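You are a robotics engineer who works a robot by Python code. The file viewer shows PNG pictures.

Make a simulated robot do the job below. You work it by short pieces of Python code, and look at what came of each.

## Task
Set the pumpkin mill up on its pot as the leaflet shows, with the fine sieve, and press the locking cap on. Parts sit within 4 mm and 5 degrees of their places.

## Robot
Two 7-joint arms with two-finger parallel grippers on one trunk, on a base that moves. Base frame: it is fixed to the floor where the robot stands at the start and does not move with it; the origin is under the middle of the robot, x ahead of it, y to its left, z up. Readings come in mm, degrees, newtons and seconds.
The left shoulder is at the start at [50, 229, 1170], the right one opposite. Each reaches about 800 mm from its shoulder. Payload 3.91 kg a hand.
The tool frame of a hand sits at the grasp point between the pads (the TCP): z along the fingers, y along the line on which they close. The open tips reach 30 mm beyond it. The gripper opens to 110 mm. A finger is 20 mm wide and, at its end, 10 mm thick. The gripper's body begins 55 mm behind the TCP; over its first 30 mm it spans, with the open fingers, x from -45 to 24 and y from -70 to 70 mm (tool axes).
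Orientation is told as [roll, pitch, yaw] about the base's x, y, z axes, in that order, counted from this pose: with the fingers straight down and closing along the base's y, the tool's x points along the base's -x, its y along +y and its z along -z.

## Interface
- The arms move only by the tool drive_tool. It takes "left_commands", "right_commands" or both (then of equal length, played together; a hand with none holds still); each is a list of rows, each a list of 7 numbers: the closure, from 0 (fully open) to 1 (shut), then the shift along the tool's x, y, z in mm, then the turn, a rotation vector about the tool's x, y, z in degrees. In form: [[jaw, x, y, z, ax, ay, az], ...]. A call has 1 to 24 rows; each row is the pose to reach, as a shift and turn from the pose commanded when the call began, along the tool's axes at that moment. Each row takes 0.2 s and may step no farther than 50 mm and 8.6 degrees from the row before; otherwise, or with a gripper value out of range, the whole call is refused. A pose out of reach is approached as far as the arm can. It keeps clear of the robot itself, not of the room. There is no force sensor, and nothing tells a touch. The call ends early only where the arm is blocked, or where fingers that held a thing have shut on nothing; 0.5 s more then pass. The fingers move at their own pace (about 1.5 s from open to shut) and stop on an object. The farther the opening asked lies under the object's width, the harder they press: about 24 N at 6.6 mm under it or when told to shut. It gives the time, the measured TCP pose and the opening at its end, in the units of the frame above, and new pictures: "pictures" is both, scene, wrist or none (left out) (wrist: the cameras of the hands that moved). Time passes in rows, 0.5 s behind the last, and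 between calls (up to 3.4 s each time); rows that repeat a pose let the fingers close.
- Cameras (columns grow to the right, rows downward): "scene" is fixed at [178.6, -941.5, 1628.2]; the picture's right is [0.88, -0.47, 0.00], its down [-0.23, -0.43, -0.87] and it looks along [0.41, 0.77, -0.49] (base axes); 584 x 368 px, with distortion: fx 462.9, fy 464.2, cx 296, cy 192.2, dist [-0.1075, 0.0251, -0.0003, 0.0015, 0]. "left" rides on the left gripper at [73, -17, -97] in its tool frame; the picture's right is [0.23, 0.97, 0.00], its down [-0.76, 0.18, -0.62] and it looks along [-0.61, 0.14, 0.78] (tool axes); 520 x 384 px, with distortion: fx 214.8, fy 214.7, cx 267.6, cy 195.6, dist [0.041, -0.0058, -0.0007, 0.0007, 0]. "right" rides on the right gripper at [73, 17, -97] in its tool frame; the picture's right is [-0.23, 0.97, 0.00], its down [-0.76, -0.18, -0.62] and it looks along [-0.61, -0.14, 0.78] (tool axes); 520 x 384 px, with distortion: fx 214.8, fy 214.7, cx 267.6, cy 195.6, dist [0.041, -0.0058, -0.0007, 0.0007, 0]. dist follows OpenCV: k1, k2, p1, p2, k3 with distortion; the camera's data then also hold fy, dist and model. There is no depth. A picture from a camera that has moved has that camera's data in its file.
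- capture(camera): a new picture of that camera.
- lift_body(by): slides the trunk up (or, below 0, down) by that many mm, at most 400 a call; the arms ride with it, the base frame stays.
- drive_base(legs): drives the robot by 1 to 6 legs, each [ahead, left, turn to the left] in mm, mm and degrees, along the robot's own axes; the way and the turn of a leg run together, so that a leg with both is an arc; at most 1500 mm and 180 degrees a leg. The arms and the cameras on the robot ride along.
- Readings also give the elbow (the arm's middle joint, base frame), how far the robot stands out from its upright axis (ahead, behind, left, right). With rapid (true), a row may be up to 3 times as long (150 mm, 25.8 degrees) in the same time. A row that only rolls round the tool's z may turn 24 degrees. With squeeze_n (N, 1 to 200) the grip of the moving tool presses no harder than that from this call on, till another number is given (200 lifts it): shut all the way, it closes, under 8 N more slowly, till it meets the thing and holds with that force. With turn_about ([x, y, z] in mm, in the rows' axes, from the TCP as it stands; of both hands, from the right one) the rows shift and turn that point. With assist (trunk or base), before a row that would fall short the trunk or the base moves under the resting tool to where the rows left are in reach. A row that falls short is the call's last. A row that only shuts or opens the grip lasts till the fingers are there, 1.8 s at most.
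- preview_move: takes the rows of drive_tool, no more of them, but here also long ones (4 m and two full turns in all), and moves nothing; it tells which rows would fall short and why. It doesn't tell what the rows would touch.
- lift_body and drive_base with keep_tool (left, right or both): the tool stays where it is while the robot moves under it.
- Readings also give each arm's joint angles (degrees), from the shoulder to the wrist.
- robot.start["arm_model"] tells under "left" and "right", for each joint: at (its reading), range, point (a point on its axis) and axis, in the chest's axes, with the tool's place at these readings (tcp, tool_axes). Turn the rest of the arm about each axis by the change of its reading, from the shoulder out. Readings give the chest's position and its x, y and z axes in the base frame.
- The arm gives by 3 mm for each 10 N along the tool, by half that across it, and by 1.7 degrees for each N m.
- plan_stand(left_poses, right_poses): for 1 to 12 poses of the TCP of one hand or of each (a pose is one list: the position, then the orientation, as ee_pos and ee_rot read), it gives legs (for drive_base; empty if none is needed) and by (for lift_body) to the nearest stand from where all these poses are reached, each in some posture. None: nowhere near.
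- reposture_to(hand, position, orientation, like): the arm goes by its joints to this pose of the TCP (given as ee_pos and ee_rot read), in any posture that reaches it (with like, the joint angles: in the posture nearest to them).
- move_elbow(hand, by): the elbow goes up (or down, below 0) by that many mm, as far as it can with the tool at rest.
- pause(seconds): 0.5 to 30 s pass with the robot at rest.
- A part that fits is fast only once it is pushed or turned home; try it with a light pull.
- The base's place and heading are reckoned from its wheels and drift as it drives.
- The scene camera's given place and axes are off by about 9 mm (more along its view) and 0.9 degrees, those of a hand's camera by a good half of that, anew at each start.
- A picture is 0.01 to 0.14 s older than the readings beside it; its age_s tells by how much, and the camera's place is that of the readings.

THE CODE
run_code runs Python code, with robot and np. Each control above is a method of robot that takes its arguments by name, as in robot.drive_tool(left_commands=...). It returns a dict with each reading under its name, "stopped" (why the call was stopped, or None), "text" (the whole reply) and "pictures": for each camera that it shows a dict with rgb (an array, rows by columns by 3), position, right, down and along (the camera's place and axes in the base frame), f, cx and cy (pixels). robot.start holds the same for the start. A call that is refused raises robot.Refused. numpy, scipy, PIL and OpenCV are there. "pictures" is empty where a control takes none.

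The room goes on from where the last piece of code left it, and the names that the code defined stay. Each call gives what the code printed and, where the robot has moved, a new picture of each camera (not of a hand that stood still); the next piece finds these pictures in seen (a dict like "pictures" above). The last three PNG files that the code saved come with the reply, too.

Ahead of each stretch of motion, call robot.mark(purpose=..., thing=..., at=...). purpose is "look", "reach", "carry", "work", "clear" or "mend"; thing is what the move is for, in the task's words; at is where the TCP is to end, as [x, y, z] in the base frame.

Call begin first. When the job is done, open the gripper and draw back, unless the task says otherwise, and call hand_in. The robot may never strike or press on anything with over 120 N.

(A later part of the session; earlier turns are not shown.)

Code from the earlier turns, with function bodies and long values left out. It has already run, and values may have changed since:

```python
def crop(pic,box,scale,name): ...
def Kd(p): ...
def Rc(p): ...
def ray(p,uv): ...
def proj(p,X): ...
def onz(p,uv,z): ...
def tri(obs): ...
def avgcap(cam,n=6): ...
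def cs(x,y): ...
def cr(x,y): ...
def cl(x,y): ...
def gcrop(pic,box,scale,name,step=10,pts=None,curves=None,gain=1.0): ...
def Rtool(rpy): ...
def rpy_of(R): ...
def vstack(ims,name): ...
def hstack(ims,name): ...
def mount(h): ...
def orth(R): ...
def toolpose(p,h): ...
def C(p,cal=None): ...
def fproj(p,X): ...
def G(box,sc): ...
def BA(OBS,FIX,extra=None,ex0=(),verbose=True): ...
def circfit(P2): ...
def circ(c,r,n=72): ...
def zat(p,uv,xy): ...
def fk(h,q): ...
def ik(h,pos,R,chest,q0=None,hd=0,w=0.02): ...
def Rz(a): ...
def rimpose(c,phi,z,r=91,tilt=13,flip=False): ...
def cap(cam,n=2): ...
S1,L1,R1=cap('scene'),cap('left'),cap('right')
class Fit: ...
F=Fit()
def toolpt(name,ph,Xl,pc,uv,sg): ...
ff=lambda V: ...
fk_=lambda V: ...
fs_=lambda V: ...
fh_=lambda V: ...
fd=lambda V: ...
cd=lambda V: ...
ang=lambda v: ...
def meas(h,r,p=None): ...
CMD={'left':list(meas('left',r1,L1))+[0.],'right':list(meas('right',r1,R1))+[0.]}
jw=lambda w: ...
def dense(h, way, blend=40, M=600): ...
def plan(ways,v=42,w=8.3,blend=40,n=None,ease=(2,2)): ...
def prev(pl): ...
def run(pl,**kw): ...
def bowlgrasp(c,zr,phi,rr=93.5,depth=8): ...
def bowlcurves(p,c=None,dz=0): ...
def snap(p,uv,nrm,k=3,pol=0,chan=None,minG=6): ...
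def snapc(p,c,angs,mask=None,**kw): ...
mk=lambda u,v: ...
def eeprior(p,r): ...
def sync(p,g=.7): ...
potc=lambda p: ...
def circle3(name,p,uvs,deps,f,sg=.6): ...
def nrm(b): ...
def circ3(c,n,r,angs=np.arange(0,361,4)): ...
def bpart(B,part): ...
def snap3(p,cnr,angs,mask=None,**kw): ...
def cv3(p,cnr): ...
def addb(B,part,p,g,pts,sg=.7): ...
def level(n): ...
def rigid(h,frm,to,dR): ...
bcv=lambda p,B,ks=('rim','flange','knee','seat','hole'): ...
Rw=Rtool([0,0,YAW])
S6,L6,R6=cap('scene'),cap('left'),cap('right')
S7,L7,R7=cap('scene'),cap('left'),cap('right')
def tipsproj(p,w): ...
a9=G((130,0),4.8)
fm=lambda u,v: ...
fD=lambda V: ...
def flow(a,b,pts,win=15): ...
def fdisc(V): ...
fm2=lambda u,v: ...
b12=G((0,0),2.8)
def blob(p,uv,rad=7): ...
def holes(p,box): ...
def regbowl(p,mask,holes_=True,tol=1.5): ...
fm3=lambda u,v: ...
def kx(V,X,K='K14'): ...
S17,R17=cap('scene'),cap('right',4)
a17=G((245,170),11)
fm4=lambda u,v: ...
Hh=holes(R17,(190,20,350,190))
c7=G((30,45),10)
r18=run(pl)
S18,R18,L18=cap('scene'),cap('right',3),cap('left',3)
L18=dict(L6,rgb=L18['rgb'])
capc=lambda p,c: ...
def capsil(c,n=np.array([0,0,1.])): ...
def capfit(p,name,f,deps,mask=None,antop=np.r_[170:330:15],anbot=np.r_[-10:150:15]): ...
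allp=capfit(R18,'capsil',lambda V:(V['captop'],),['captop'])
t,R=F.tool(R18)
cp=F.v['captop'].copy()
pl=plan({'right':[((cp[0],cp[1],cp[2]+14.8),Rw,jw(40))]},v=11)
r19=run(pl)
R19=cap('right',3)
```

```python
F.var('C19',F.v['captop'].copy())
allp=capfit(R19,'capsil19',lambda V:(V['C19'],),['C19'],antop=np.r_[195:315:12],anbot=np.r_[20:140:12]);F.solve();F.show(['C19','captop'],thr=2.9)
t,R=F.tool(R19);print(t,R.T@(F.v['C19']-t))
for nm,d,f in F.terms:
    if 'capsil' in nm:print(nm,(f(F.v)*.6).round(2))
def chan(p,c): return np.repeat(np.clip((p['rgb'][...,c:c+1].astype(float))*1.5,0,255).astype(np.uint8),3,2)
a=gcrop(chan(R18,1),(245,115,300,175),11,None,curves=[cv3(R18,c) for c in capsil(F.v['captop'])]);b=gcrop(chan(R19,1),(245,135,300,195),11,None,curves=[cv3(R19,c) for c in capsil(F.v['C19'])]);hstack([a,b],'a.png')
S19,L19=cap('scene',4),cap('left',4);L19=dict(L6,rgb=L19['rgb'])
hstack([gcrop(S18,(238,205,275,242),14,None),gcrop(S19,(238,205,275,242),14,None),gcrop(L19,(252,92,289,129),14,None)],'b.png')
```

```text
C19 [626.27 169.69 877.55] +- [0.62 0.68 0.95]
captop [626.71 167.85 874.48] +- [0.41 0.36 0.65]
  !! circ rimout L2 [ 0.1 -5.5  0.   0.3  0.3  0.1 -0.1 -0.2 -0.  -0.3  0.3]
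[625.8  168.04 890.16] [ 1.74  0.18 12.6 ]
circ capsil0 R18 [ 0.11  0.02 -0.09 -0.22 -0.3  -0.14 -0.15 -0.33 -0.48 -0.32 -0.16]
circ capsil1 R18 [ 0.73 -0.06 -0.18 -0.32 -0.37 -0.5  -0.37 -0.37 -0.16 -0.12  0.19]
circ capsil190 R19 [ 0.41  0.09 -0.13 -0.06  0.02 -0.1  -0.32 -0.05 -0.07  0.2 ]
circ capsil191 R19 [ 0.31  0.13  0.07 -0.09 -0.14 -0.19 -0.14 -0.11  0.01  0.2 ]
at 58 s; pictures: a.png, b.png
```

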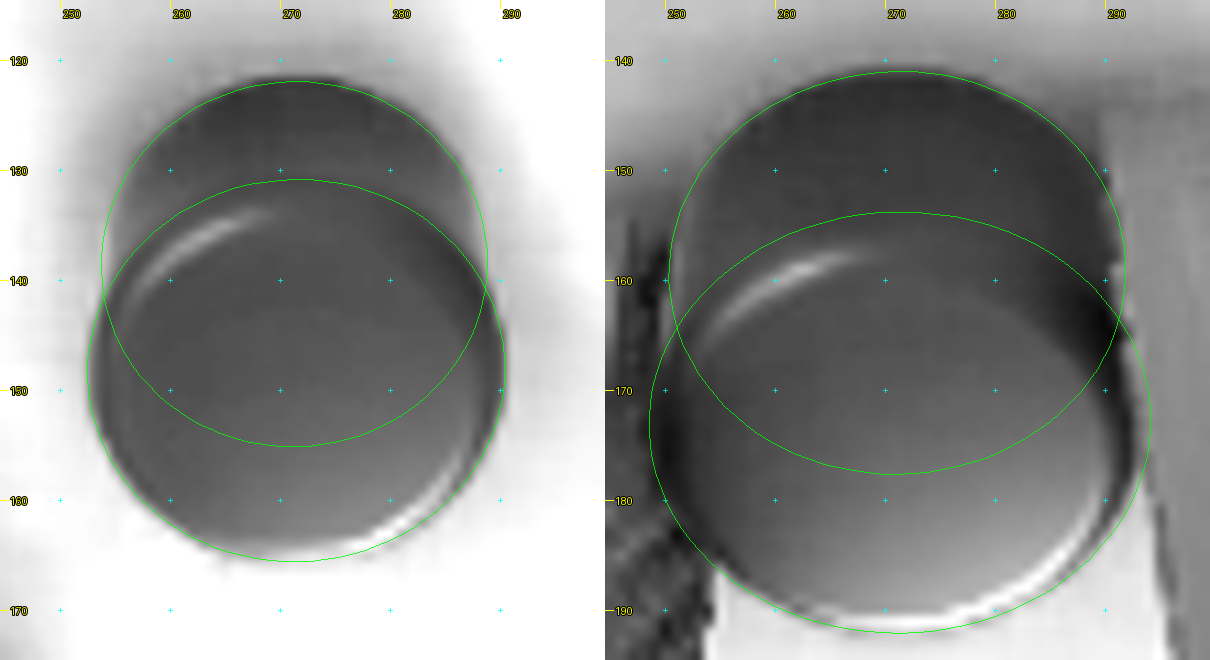

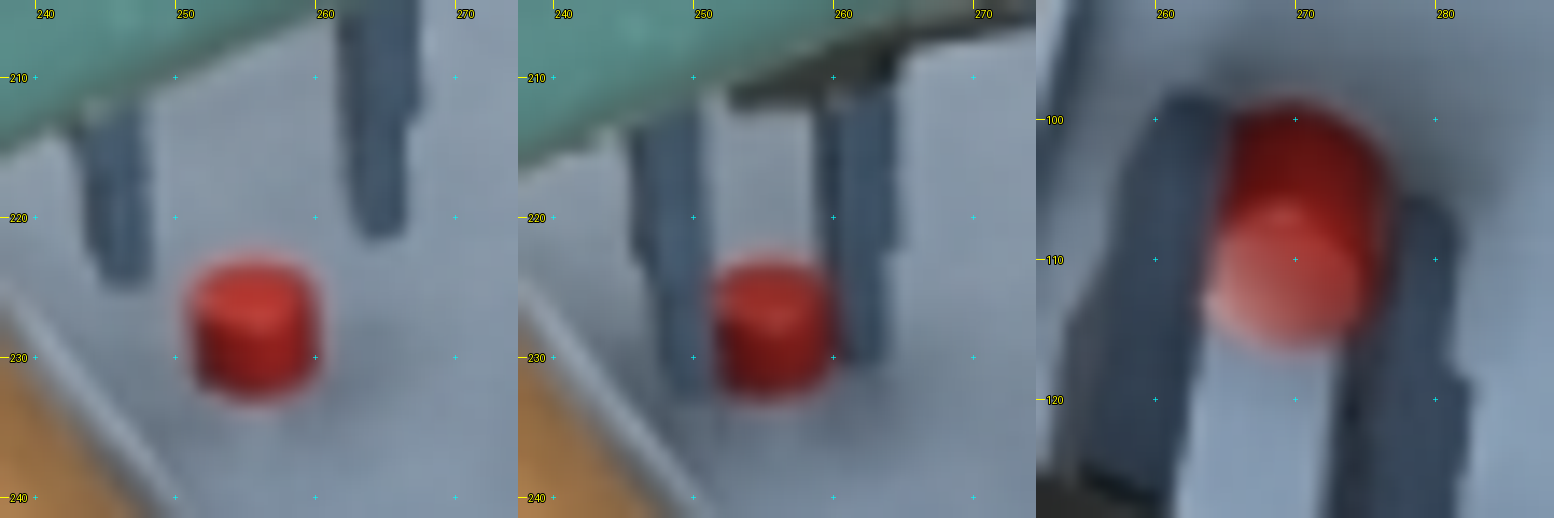

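```python
F.var('csh',[13.5,19.5],[.15,2])
def capsil(c,n=np.array([0,0,1.]),V=None):
    r,h=(V or F.v)['csh'];return (c-n*1.0,n,r),(c-n*(h-.4),n,r)
def capfit(p,name,f,deps,mask=None,antop=np.r_[170:330:15],anbot=np.r_[-10:150:15]):
    allp=[]
    for k,an in enumerate((antop,anbot)):
        g=lambda V,k=k:capsil(*f(V),V=V)[k];pts=snap3(p,g(F.v),an,mask=mask,pol=-1,chan=[1,-.5,-.5],k=3);circle3(name+str(k),p,pts,deps+['csh'],g,.6);allp+=list(pts)
    return allp
capfit(R18,'capsil',lambda V:(V['captop'],),['captop']);capfit(R7,'capsil',lambda V:(V['captop'],),['captop'],antop=np.r_[100:250:15],anbot=np.r_[-80:70:15])
capfit(R19,'capsil19',lambda V:(V['C19'],),['C19'],antop=np.r_[195:315:12],anbot=np.r_[20:140:12])
F.add('c19z',['C19','captop'],lambda V:(V['C19']-V['captop'])/[1,.5,.1])
F.solve();F.show(['C19','captop','csh','SP2'],thr=2.9)
t,R=F.tool(R19);CIN=R.T@(F.v['C19']-t);print(t,CIN)
sync(R19,.4);t=CMD['right'][0].copy();SP=F.v['SP2'].copy();hc=F.v['csh'][1]
hov=SP+[0,0,hc+9]-Rw@CIN;print(hov)
pl=plan({'right':[(t+[0,0,40],Rw,None),((t[0]+15,t[1]-70,1085),None,None),((hov[0],hov[1],1108),None,None),(hov,Rw,None)]},v=40,blend=[25,70,34],ease=(3,4))
for a in pl['right']:print((CMD['right'][0]+CMD['right'][1]@a[1:4]).round(),end='')
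robot.mark(purpose='carry',thing='locking cap onto the spindle',at=(hov-[0,0,9]).round().tolist())
assert 'every row' in robot.preview_move(right_commands=pl['right'])['text'] and abs(CIN[0])<3
r20=run(pl)
S20,R20=cap('scene',3),cap('right',3);F.pic('S20',S20);F.pic('R20',R20);eeprior(R20,r20);print(F.tool(R20)[0],rpy_of(F.tool(R20)[1]))
gcrop(R20,(130,0,410,245),4.8,'a.png',step=20,curves=bcv(R20,'B5',('rim','seat')))
gcrop(S20,(335,200,400,280),12,'b.png',pts=fproj(F.cam(S20),SP))
```

```text
C19 [625.81 167.84 874.8 ] +- [0.55 0.47 0.63]
captop [626.52 167.77 874.79] +- [0.39 0.34 0.62]
csh [13.7  20.44] +- [0.11 0.52]
SP2 [ 725.53 -233.14 1031.66] +- [0.43 0.64 0.72]
  !! circ rimout L2 [ 0.1 -5.5  0.   0.3  0.3  0.1 -0.1 -0.2 -0.  -0.3  0.3]
[626.06 167.96 889.6 ] [-0.11 -0.23 14.8 ]
sync right [-0.66  0.11  0.33] [-0.17 -0.01  0.08]
[ 725.77 -233.07 1075.9 ]
[626. 168. 896.][627. 167. 916.][628. 160. 946.][632. 144. 982.][ 635.  129. 1017.][ 639.  109. 1050.][ 646.   81. 1075.][ 655.   46. 1088.][ 664.    9. 1091.][ 673.  -28. 1094.][ 683.  -66. 1096.][ 692. -102. 1099.][ 702. -140. 1102.][ 712. -177. 1104.][ 720. -210. 1106.][ 725. -229. 1094.][ 726. -233. 1081.][ 726. -233. 1076.]right cmd [ 725.8 -233.1 1075.9] [  0.    0.  -99.5] read [729.1, -234.8, 1074.9] [0.2, 0.1, -99.3] w 26.7 q [105.9, 56.7, -94.1, 98.7, -80.0, 97.7, -38.2] el [495.4, -420.9, 1221.9]
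t 62.3 chest [264.1, 56.4, 1170.5]
[ 728.76 -235.2  1075.23] [  0.13   0.03 -99.46]
at 62 s; pictures: scene, right, a.png, b.png
```

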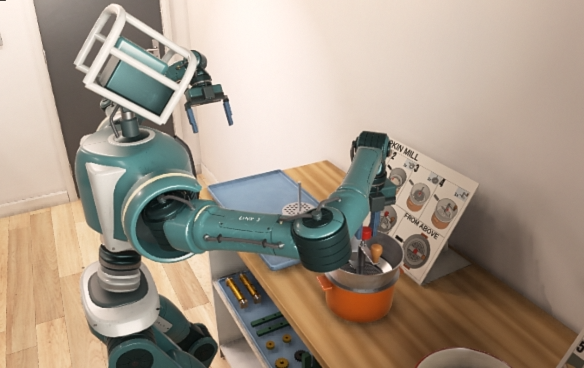

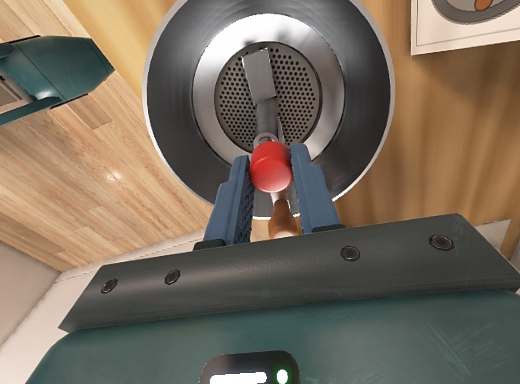

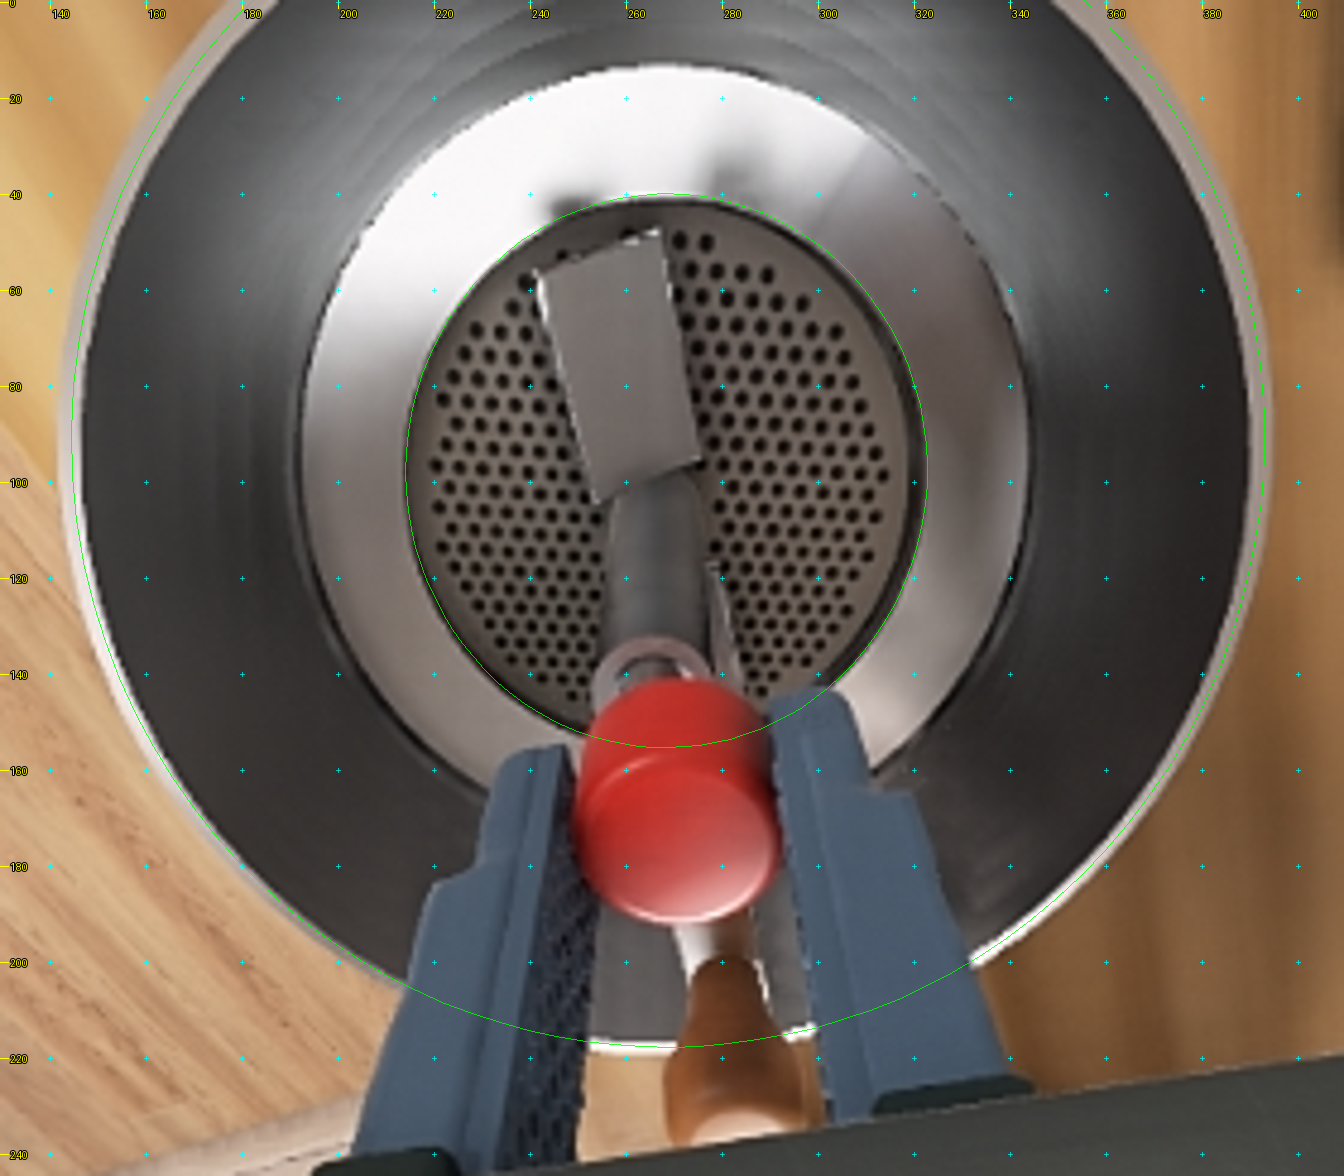

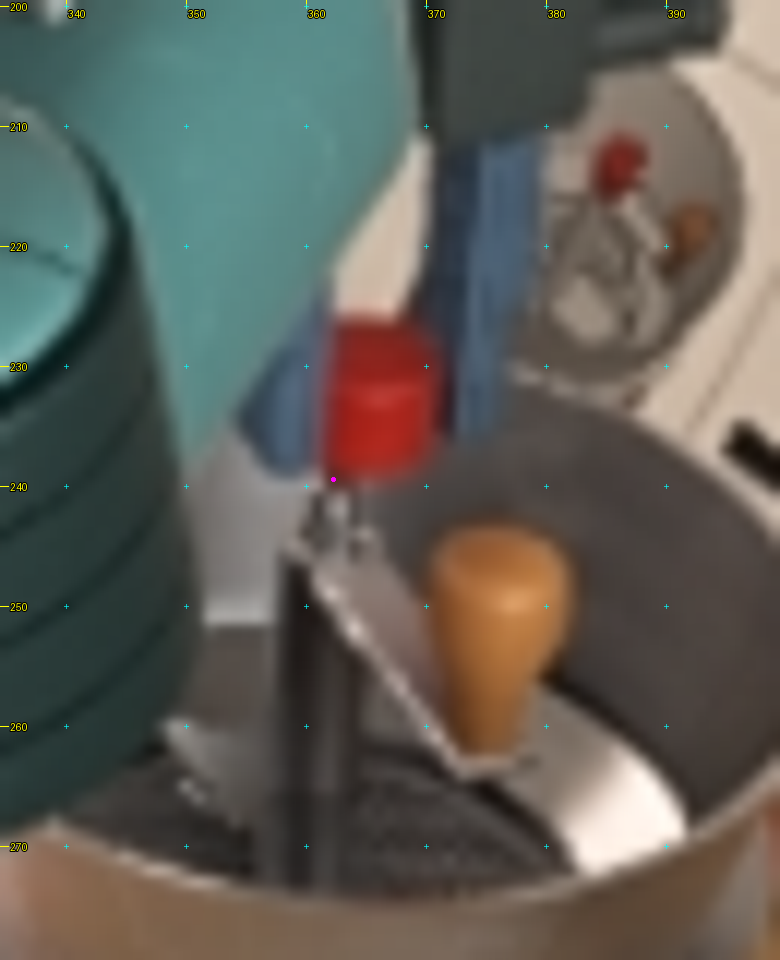

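```python
H17=holes(R17,(190,20,350,190))
want=[(277,63),(300,71),(310,78),(329,120),(327,130),(215,103),(224,86),(216,138),(290,130),(248,140)]
HS2=[H17[np.argmin(np.linalg.norm(H17-w_,axis=1))] for w_ in want]
for i,uv in enumerate(HS2):
    F.var(f'_t{i}',onz(F.cam(R17),uv,926.5));F.pt(f'_t{i}',[(R17,uv)],.3)
    F.add(f'tplane{i}',[f'_t{i}','SP','B5','finetop','zs','rs'],lambda V,i=i:(V[f'_t{i}']-fdisc(V)[0])@fdisc(V)[1]/.2)
F.var('TT',[725.9,-233.2,1018.2]);F.add('ttz',['TT','SP2'],lambda V:(V['SP2']-V['TT']-[0,0,13.3])/[.5,.5,1.]);fT=lambda V:np.r_[V['TT'],10.0]
F.circle('TT',R17,[a17(x-605,y) for x,y in[(714,270),(750,185),(830,132),(910,119),(1010,138),(1085,195),(1112,270),(1085,350),(745,350),(795,393)]],['TT'],fT)
fm5=lambda u,v:not(v>138 and 226-(v-150)*.38<u<312+(v-150)*.42) and v<243-(u-190)*.11
def reg2(p):
    regbowl(p,fm5,holes_=False);Hh=holes(p,(190,20,350,190))
    for i in range(len(HS2)):
        uv=fproj(F.cam(p),F.v[f'_t{i}'])[0];k=np.argmin(np.linalg.norm(Hh-uv,axis=1));print((Hh[k]-uv).round(2),end=' ')
        if np.linalg.norm(Hh[k]-uv)<1.3 and fm5(*uv):F.pt(f'_t{i}',[(p,Hh[k])],.3)
    print();F.solve()
reg2(R20)
F.circle('TT',R20,[a9(*q) for q in[(592,695),(603,660),(630,640),(655,636),(682,643),(703,662)]],['TT'],fT)
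def capin(p,name,zs=.15):
    t,R=F.tool(p);F.var(name,t+R@CIN)
    capfit(p,'cs'+name,lambda V:(V[name],),[name],antop=np.r_[195:315:12],anbot=np.r_[20:140:12])
    F.add(name+'z',[name,'C19']+F.deps(p)+F.deps(R19),lambda V:((F.tool(p,V)[0][2]-V[name][2])-(F.tool(R19,V)[0][2]-V['C19'][2]))/zs)
capin(R20,'C20');F.solve();F.show(['C20','SP2','TT','csh'],thr=2.9)
t,R=F.tool(R20);print(t,rpy_of(R),R.T@(F.v['C20']-t),'err',F.v['C20']-[0,0,F.v['csh'][1]]-F.v['SP2'])
hstack([gcrop(R19,(240,125,300,200),10,None),gcrop(R20,(240,125,300,200),10,None,curves=[fproj(F.cam(R20),circ(F.v['TT'],10))])],'a.png')
```

```text
[-0.2  -0.01] [ 0.1  -0.06] [0.06 0.11] [0.17 0.  ] [0.15 0.07] [-0.06 -0.16] [-0.07 -0.15] [0.18 0.1 ] [ 0.1  -0.06] [0.14 0.06] 
C20 [ 728.93 -234.74 1060.03] +- [0.38 0.46 0.73]
SP2 [ 725.54 -233.02 1031.78] +- [0.38 0.51 0.65]
TT [ 725.8  -233.01 1018.38] +- [0.35 0.47 0.79]
csh [13.73 20.22] +- [0.11 0.5 ]
  !! circ rimout L2 [ 0.1 -5.5  0.   0.3  0.3  0.1 -0.1 -0.2 -0.  -0.3  0.3]
[ 729.2  -235.04 1074.97] [  0.16   0.07 -99.38] [ 0.23 -0.36 14.93] err [ 3.39 -1.72  8.03]
at 62 s; pictures: a.png
```

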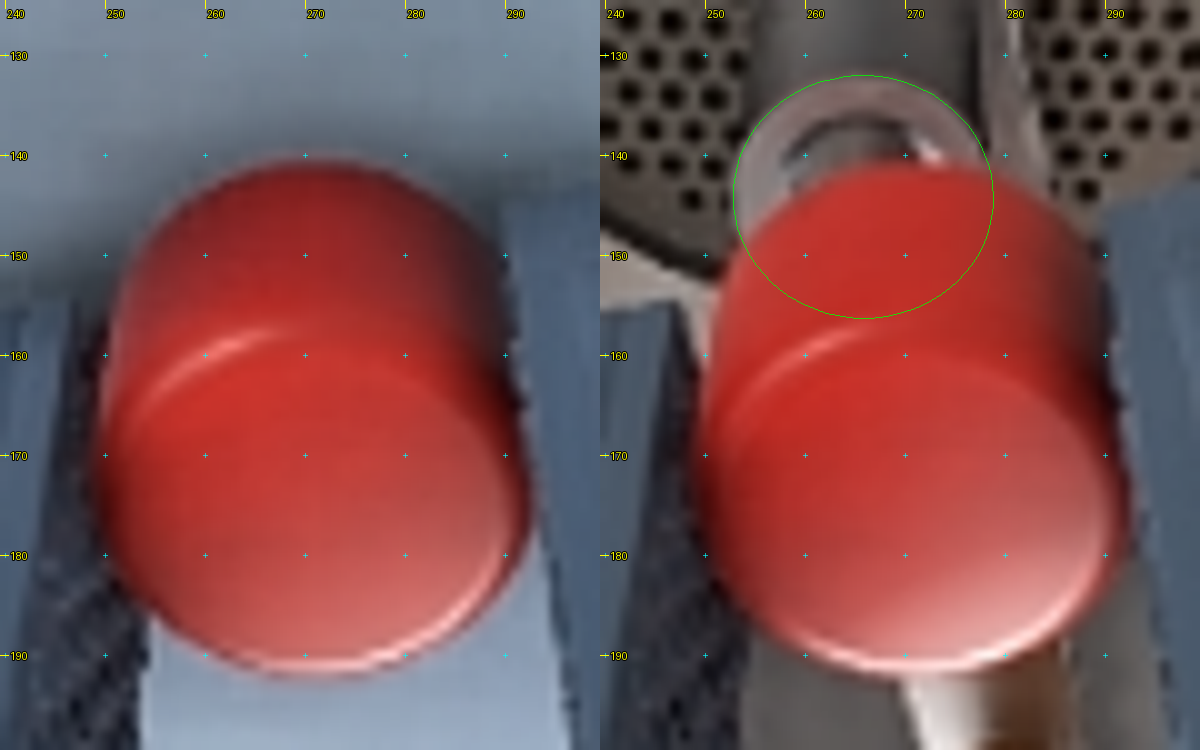

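```python
CMD['right'][0]=F.tool(R20)[0].copy();t=CMD['right'][0].copy()
r21=run(plan({'right':[(t+[-3.4,1.8,-6],Rw,None)]},v=4,ease=(1,1)))
R21=cap('right',3);F.pic('R21',R21);eeprior(R21,r21)
reg2(R21);capin(R21,'C21');F.solve()
t,R=F.tool(R21);print(t,rpy_of(R),R.T@(F.v['C21']-t),'err',F.v['C21']-[0,0,F.v['csh'][1]]-F.v['SP2'])
gcrop(R21,(230,100,310,200),10,'a.png',curves=[fproj(F.cam(R21),circ(F.v['TT'],10))])
```

```text
right cmd [ 725.8 -233.2 1069. ] [  0.    0.  -99.5] read [723.2, -231.3, 1066.3] [0.1, 0.0, -99.3] w 26.7 q [105.3, 57.4, -94.2, 100.6, -80.3, 96.9, -37.0] el [493.6, -422.7, 1217.2]
t 63.1 chest [264.1, 56.3, 1170.5]
[-0.03  0.04] [-0.04 -0.14] [0.03 0.07] [ 0.   -0.01] [0.07 0.04] [-0.09 -0.  ] [-0.19 -0.05] [-0.07  0.04] [0.03 0.04] [-0.03  0.02] 
[ 723.61 -232.1  1067.99] [  0.19   0.05 -99.41] [ 0.36 -0.52 15.26] err [-2.22  1.34  0.88]
at 63 s; pictures: scene, right, a.png
```

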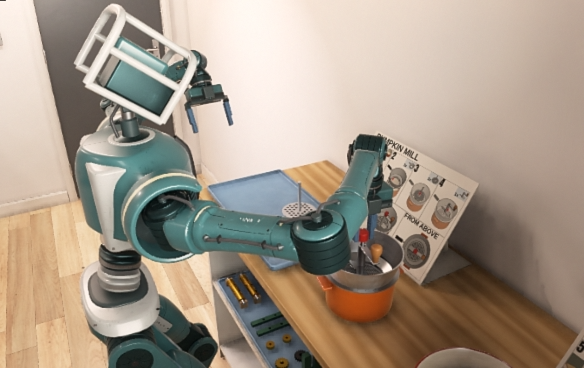

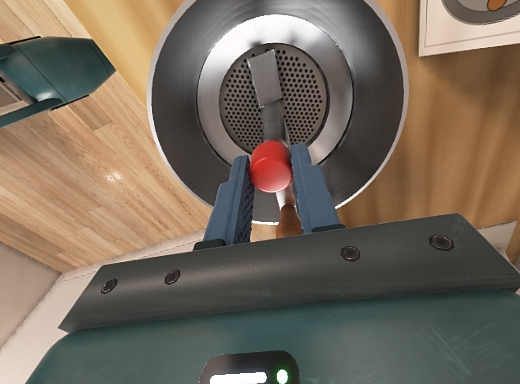

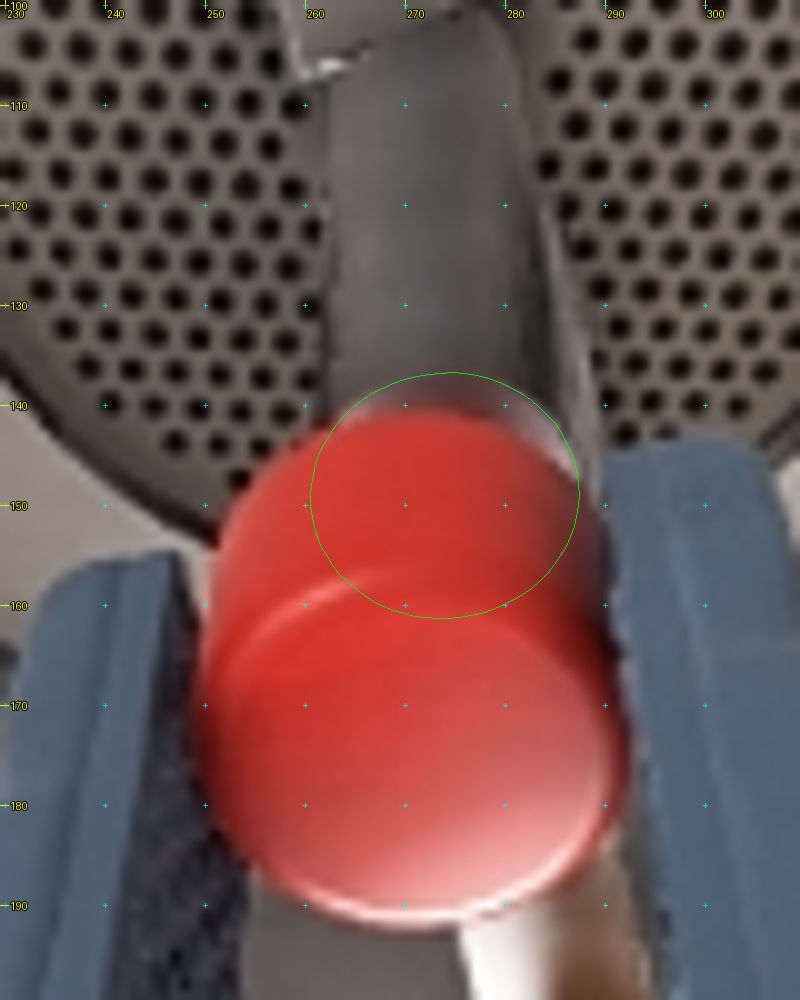

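```python
t=CMD['right'][0].copy()
def rows_to(h,pts,jaw=None):
    t0,R0_,j=CMD[h];return {h:[[j if jaw is None else jaw]+(R0_.T@np.array(d,float)).tolist()+[0,0,0] for d in pts]}
r22=run(rows_to('right',[(1.0,-.55,0),(1.8,-1.,-.3),(1.9,-1.05,-1.2),(1.9,-1.05,-2.4)]))
R22=cap('right',3);F.pic('R22',R22);eeprior(R22,r22)
reg2(R22);capin(R22,'C22');F.solve()
t,R=F.tool(R22);print(t,rpy_of(R),R.T@(F.v['C22']-t),'err',F.v['C22']-[0,0,F.v['csh'][1]]-F.v['SP2'])
gcrop(R22,(230,100,310,200),10,'a.png',curves=[fproj(F.cam(R22),circ(F.v['TT'],10))])
```

```text
right cmd [ 727.7 -234.3 1066.6] [  0.    0.  -99.5] read [725.2, -231.8, 1066.0] [0.1, 0.0, -99.4] w 26.7 q [105.1, 57.3, -94.2, 100.4, -80.5, 96.7, -37.1] el [496.7, -423.1, 1215.5]
t 64.2 chest [264.1, 56.3, 1170.5]
[0.   0.01] [ 0.15 -0.22] [0.07 0.06] [ 0.14 -0.07] [ 0.02 -0.02] [-0.1  -0.09] [-0.09 -0.03] [-0.06 -0.11] [ 0.02 -0.07] [ 0.04 -0.07] 
[ 724.79 -231.95 1066.42] [  0.15   0.07 -99.44] [ 0.25 -0.34 15.16] err [-0.86  1.32 -0.45]
at 64 s; pictures: scene, a.png
```

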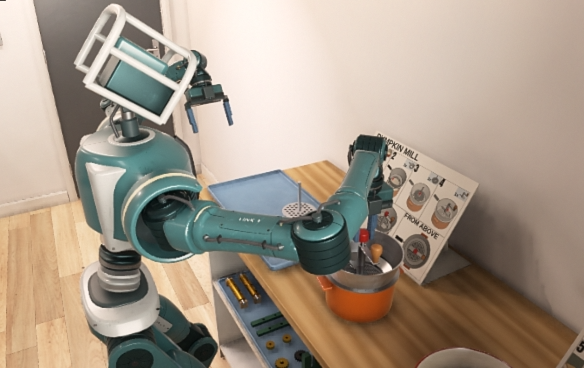

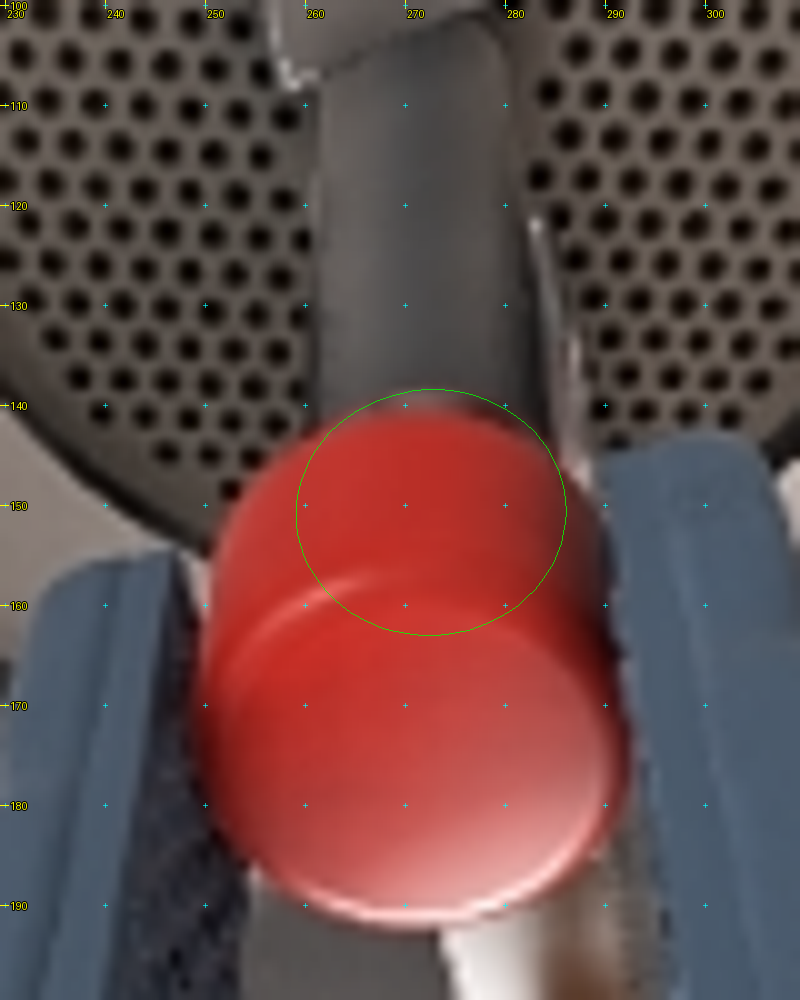

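```python
robot.mark(purpose='work',thing='press the locking cap on',at=[726,-233,1053])
r23=run(rows_to('right',[(.6,-.9,-.3),(.6,-1.,-2),(.6,-1.,-4.5),(.6,-1.,-7)]))
def look(r,n):
    p=cap('right',3);F.pic('R'+n,p);eeprior(p,r)
    reg2(p);capin(p,'C'+n);F.solve()
    t,R=F.tool(p);print(t,rpy_of(R),R.T@(F.v['C'+n]-t),'err',F.v['C'+n]-[0,0,F.v['csh'][1]]-F.v['SP2']);return p
R23=look(r23,'23');S23=cap('scene',3)
hstack([gcrop(R23,(230,100,310,200),8,None),gcrop(S23,(345,215,390,265),16,None)],'a.png')
```

```text
right cmd [ 728.3 -235.3 1059.6] [  0.    0.  -99.5] read [724.5, -232.3, 1059.2] [0.1, 0.1, -99.3] w 26.7 q [104.3, 57.6, -94.5, 100.6, -81.1, 95.9, -37.4] el [492.0, -424.3, 1214.9]
t 65.5 chest [264.1, 56.4, 1170.5]
[-0.17 -0.09] [ 0.07 -0.23] [-0.05 -0.03] [ 0.01 -0.09] [ 0.01 -0.05] [-0.03 -0.12] [0.   0.03] [ 0.   -0.01] [ 0.02 -0.21] [-0.02  0.  ] 
[ 725.46 -233.39 1059.02] [  0.1    0.11 -99.44] [ 0.22 -0.37 15.18] err [-0.2  -0.22 -7.74]
at 65 s; pictures: scene, right, a.png
```

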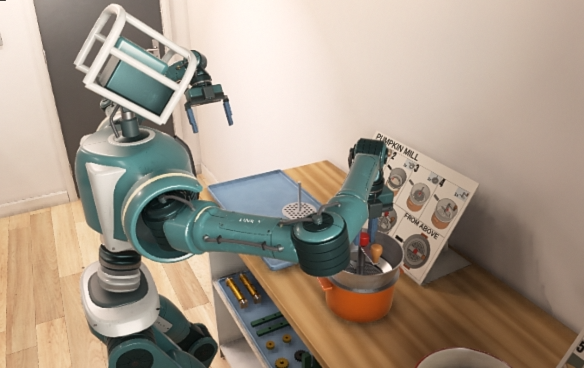

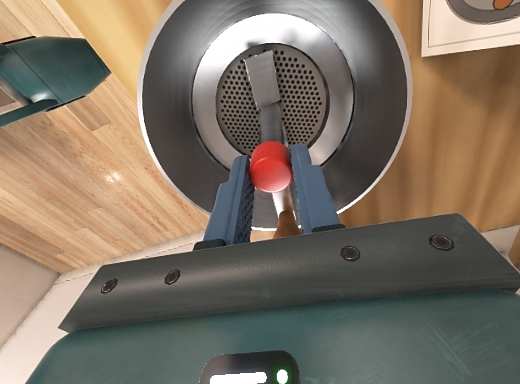

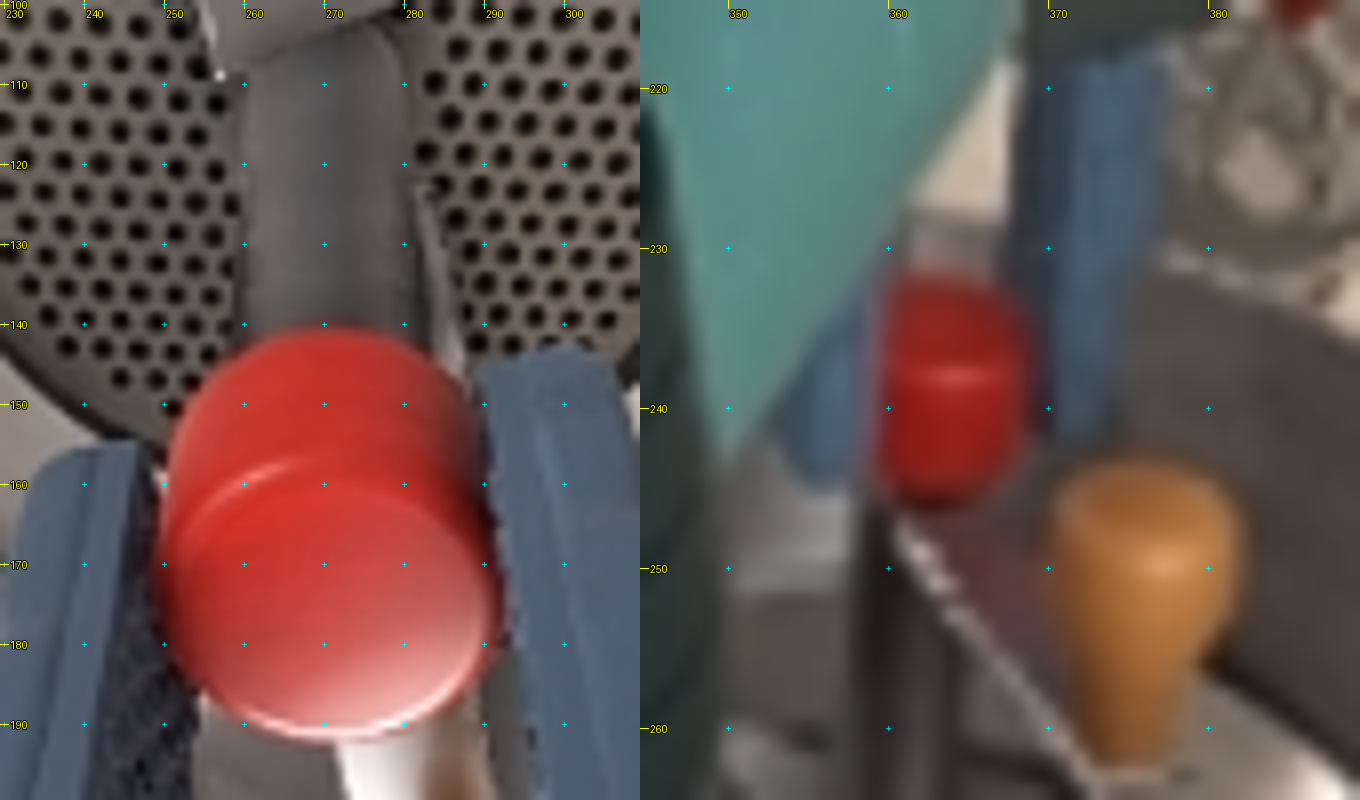

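```python
r24=run(rows_to('right',[(0,0,-d) for d in(2.5,5,7.5,10,12,13)]))
R24=look(r24,'24');S24=cap('scene',3)
hstack([gcrop(R24,(230,100,310,200),8,None),gcrop(S24,(345,215,390,265),16,None)],'a.png')
```

```text
right cmd [ 728.3 -235.3 1046.6] [  0.    0.  -99.5] read [725.0, -233.1, 1052.1] [0.1, 0.0, -99.3] w 26.7 q [103.4, 57.6, -94.7, 100.6, -81.8, 95.1, -37.4] el [495.5, -423.9, 1213.1]
t 66.9 chest [265.8, 56.9, 1169.6]
[0.2  0.02] [0.31 0.02] [0.41 0.07] [0.22 0.09] [0.18 0.11] [ 0.2  -0.05] [ 0.21 -0.23] [ 0.2  -0.03] [0.25 0.12] [ 0.15 -0.01] 
[ 725.72 -233.02 1052.31] [  0.12   0.05 -99.37] [ 0.23 -0.3  15.27] err [  0.18   0.14 -14.45]
at 67 s; pictures: scene, right, a.png
```

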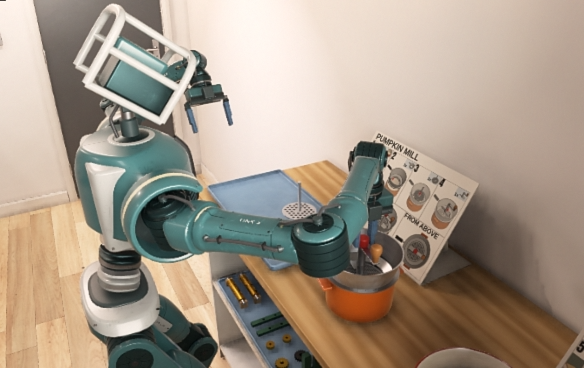

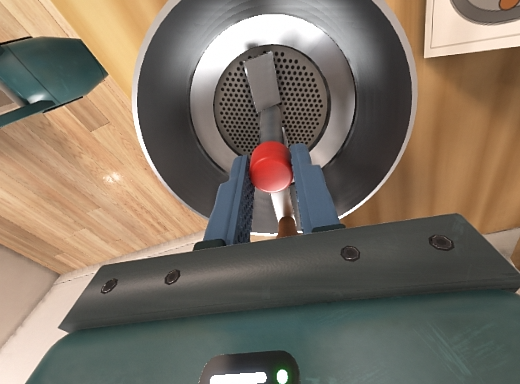

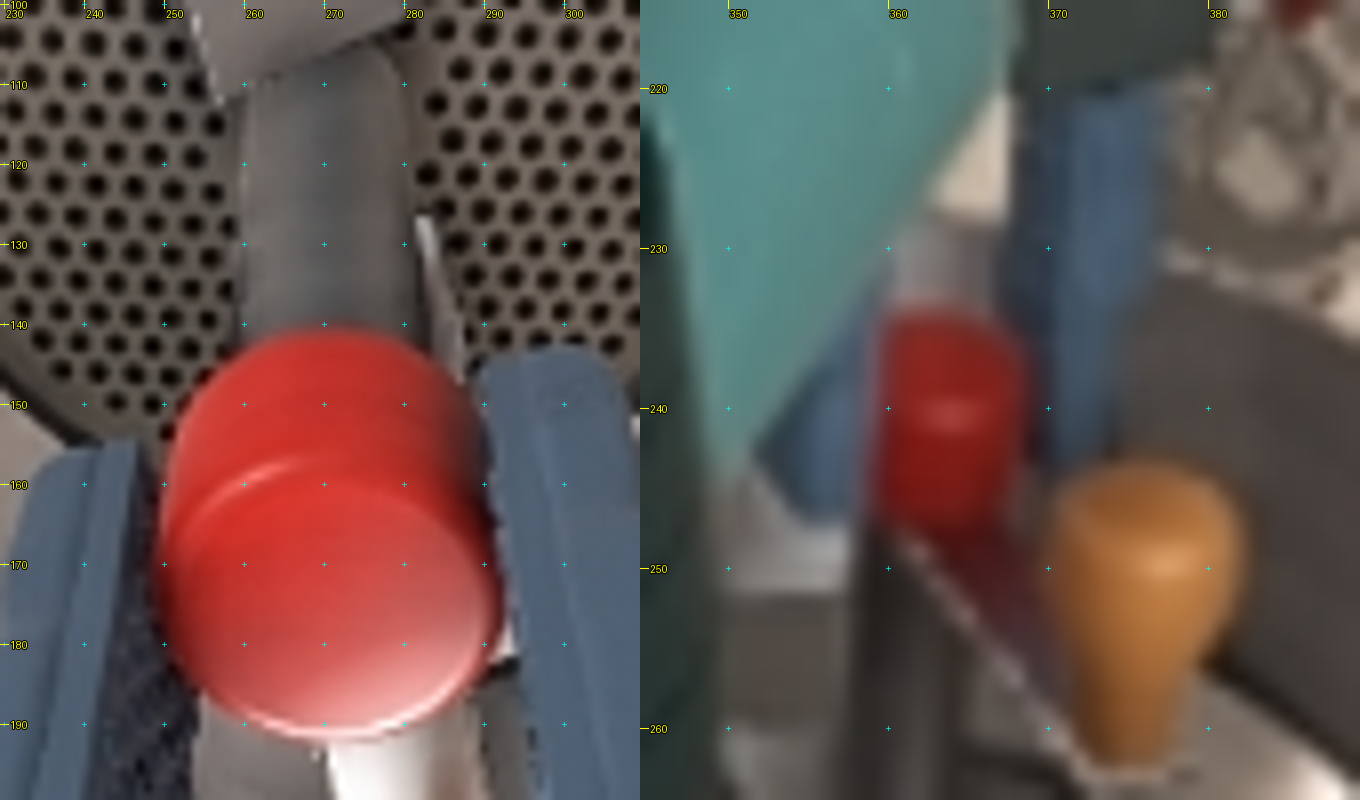

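```python
robot.mark(purpose='work',thing='light pull on the locking cap',at=[726,-233,1056])
r25=run(rows_to('right',[(0,0,d) for d in(3.5,6.5,8.5,9.8)]))
R25=cap('right',3);F.pic('R25',R25);eeprior(R25,r25);S25=cap('scene',3)
for part,an,kw in[('rimout',np.r_[0:360:10],dict(pol=1,chan=[1,0,-1],k=4)),('rimin',np.r_[0:360:10],dict(pol=1,k=4))]:
    d,f=bpart('B5',part);circle3('B5'+part,R25,snap3(R25,f(F.v),an,mask=fm5,**kw),d,f,.8)
F.solve();print(F.tool(R25)[0],F.tool(R25)[0]-F.tool(R24)[0])
Ha,Hb=holes(R24,(190,20,350,190)),holes(R25,(190,20,350,190))
for i in range(10):
    X=F.v[f'_t{i}'];a=fproj(F.cam(R24),X)[0];b=fproj(F.cam(R25),X)[0];ha=Ha[np.argmin(np.linalg.norm(Ha-a,axis=1))];hb=Hb[np.argmin(np.linalg.norm(Hb-ha,axis=1))]
    print('if sieve stays',(b-a).round(2),'seen',(hb-ha).round(2))
print('leaflet',flow(R24,R25,[(432,50)]),'scene knob, rim',flow(S24,S25,[(376,245),(374,262),(400,262)],9))
hstack([gcrop(R24,(230,90,310,235),7,None),gcrop(R25,(230,90,310,235),7,None)],'a.png')
hstack([gcrop(S24,(345,220,390,280),14,None),gcrop(S25,(345,220,390,280),14,None)],'b.png')
```

```text
right cmd [ 728.3 -235.3 1056.4] [  0.    0.  -99.5] read [726.0, -234.7, 1055.0] [0.1, 0.1, -99.3] w 26.7 q [103.7, 57.7, -94.3, 100.6, -81.5, 95.6, -37.5] el [497.5, -423.0, 1211.6]
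t 68.2 chest [266.8, 55.6, 1169.5]
[ 726.05 -234.31 1055.25] [ 0.33 -1.28  2.9 ]
if sieve stays [-0.83 -1.52] seen [ 0.11 -0.29]
if sieve stays [-1.   -1.54] seen [ 0.15 -0.24]
if sieve stays [-1.06 -1.56] seen [ 0.17 -0.22]
if sieve stays [-1.12 -1.66] seen [ 0.28 -0.21]
if sieve stays [-1.08 -1.68] seen [ 0.15 -0.17]
if sieve stays [-0.31 -1.73] seen [ 0.16 -0.29]
if sieve stays [-0.38 -1.66] seen [ 0.14 -0.14]
if sieve stays [-0.31 -1.8 ] seen [ 0.12 -0.2 ]
if sieve stays [-0.84 -1.71] seen [ 0.12 -0.2 ]
if sieve stays [-0.53 -1.77] seen [ 0.14 -0.23]
leaflet [[10.24 -2.71]] scene knob, rim [[ 0.51 -0.6 ]
 [ 0.21 -0.37]
 [ 0.   -0.01]]
at 68 s; pictures: scene, right, a.png, b.png
```

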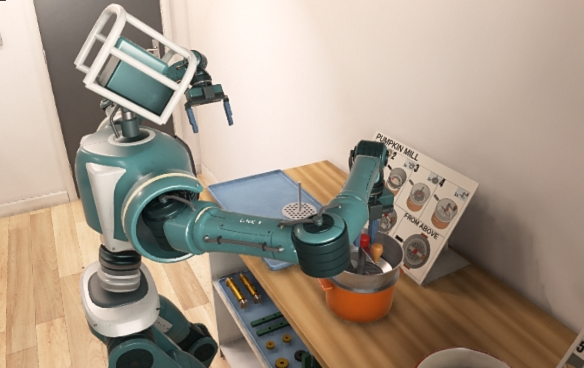

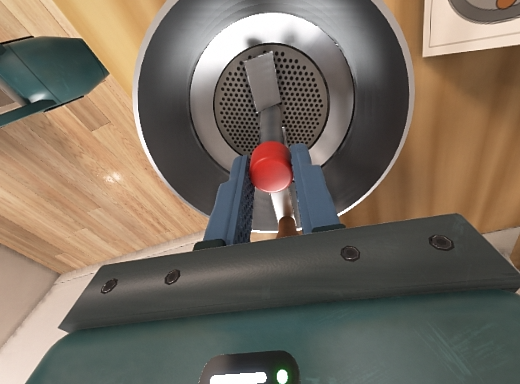

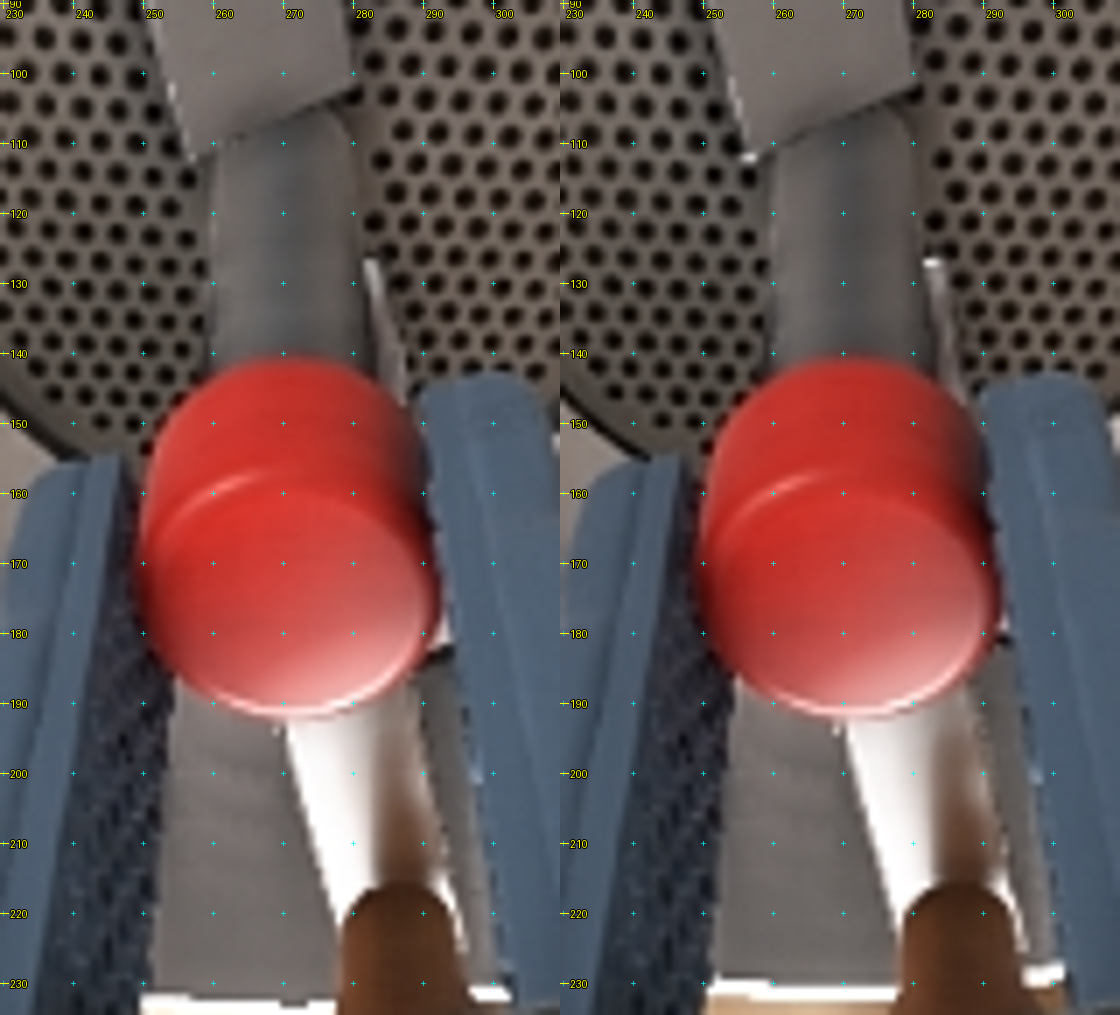

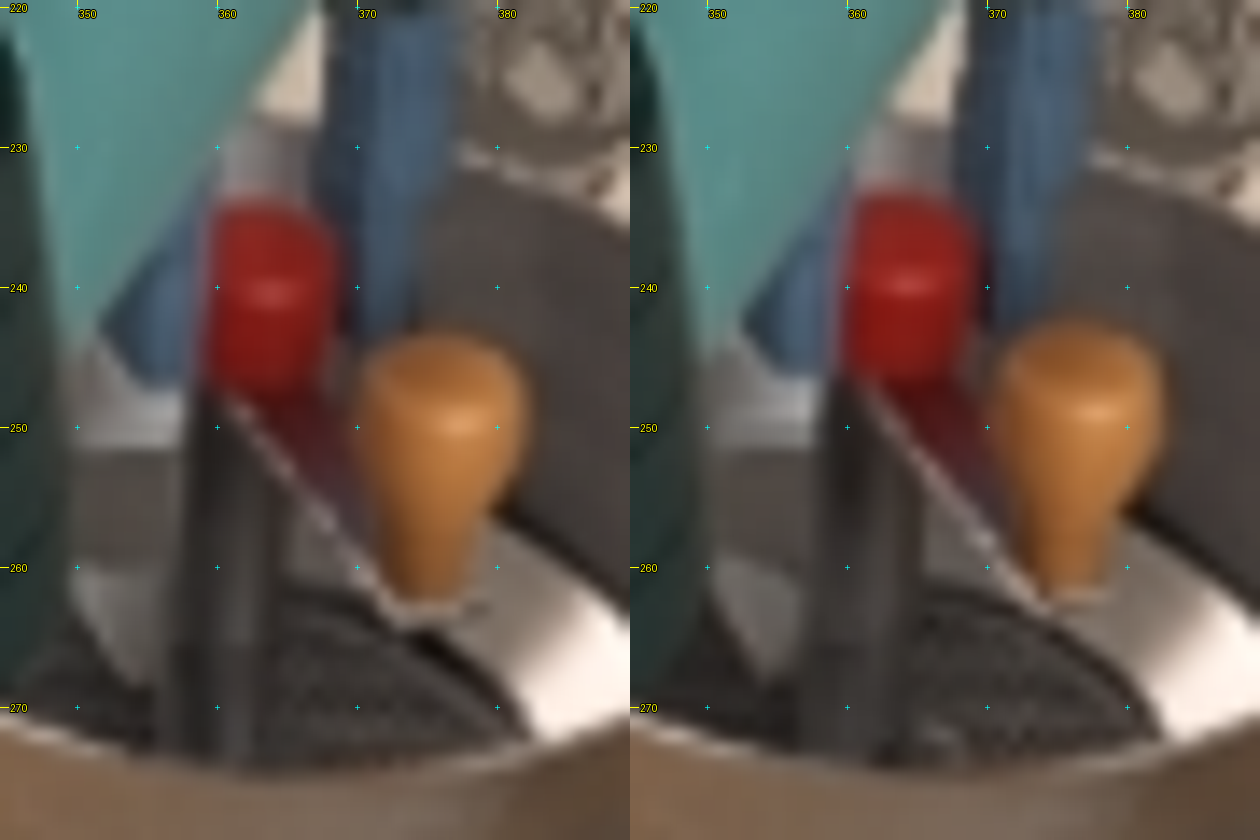

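```python
robot.mark(purpose='work',thing='seat the locked sieve and crank again',at=[726,-234,1052])
r26=run(rows_to('right',[(.5,.4,-1.8),(.6,.5,-3.5)]))
robot.mark(purpose='clear',thing='locking cap',at=[680,-80,1165])
t=CMD['right'][0].copy();CMD['right'][2]=jw(50)
pl=plan({'right':[(t+[0,0,70],Rw,jw(65)),((682,-82,1165),Rw,0.)]},v=36,blend=45,ease=(3,3))
CMD['right'][2]=1.;pl['right'].insert(0,[jw(50),0,0,0,0,0,0])
assert not r26['stopped'] and 'every row' in robot.preview_move(right_commands=pl['right'])['text']
r27=run(pl)
S27,R27,L27=cap('scene',3),cap('right',3),cap('left',3);F.pic('S27',S27);F.pic('R27',R27);eeprior(R27,r27);L27=dict(L6,rgb=L27['rgb'])
F.var('C27',[726.5,-233.4,1037.2])
gcrop(R27,(210,90,430,245),6,'a.png',step=20,curves=bcv(R27,'B5',('rim',))+[cv3(R27,c) for c in capsil(F.v['C27'])])
hstack([gcrop(S18,(310,200,420,330),6,None),gcrop(S27,(310,200,420,330),6,None)],'b.png')
```

```text
right cmd [ 728.9 -234.8 1052.9] [  0.    0.  -99.5] read [726.8, -232.8, 1050.6] [0.0, 0.1, -99.3] w 26.7 q [103.3, 57.3, -94.5, 100.3, -81.8, 95.2, -37.5] el [494.8, -422.9, 1212.5]
t 68.9 chest [266.5, 56.0, 1169.6]
right cmd [ 682.  -82. 1165.] [  0.    0.  -99.5] read [677.8, -80.0, 1161.9] [0.0, -0.1, -99.4] w 108.9 q [114.3, 37.0, -87.1, 101.9, -66.9, 102.8, -12.5] el [553.0, -343.6, 1277.4]
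t 72.0 chest [266.5, 55.8, 1169.6]
at 72 s; pictures: scene, right, a.png, b.png
```

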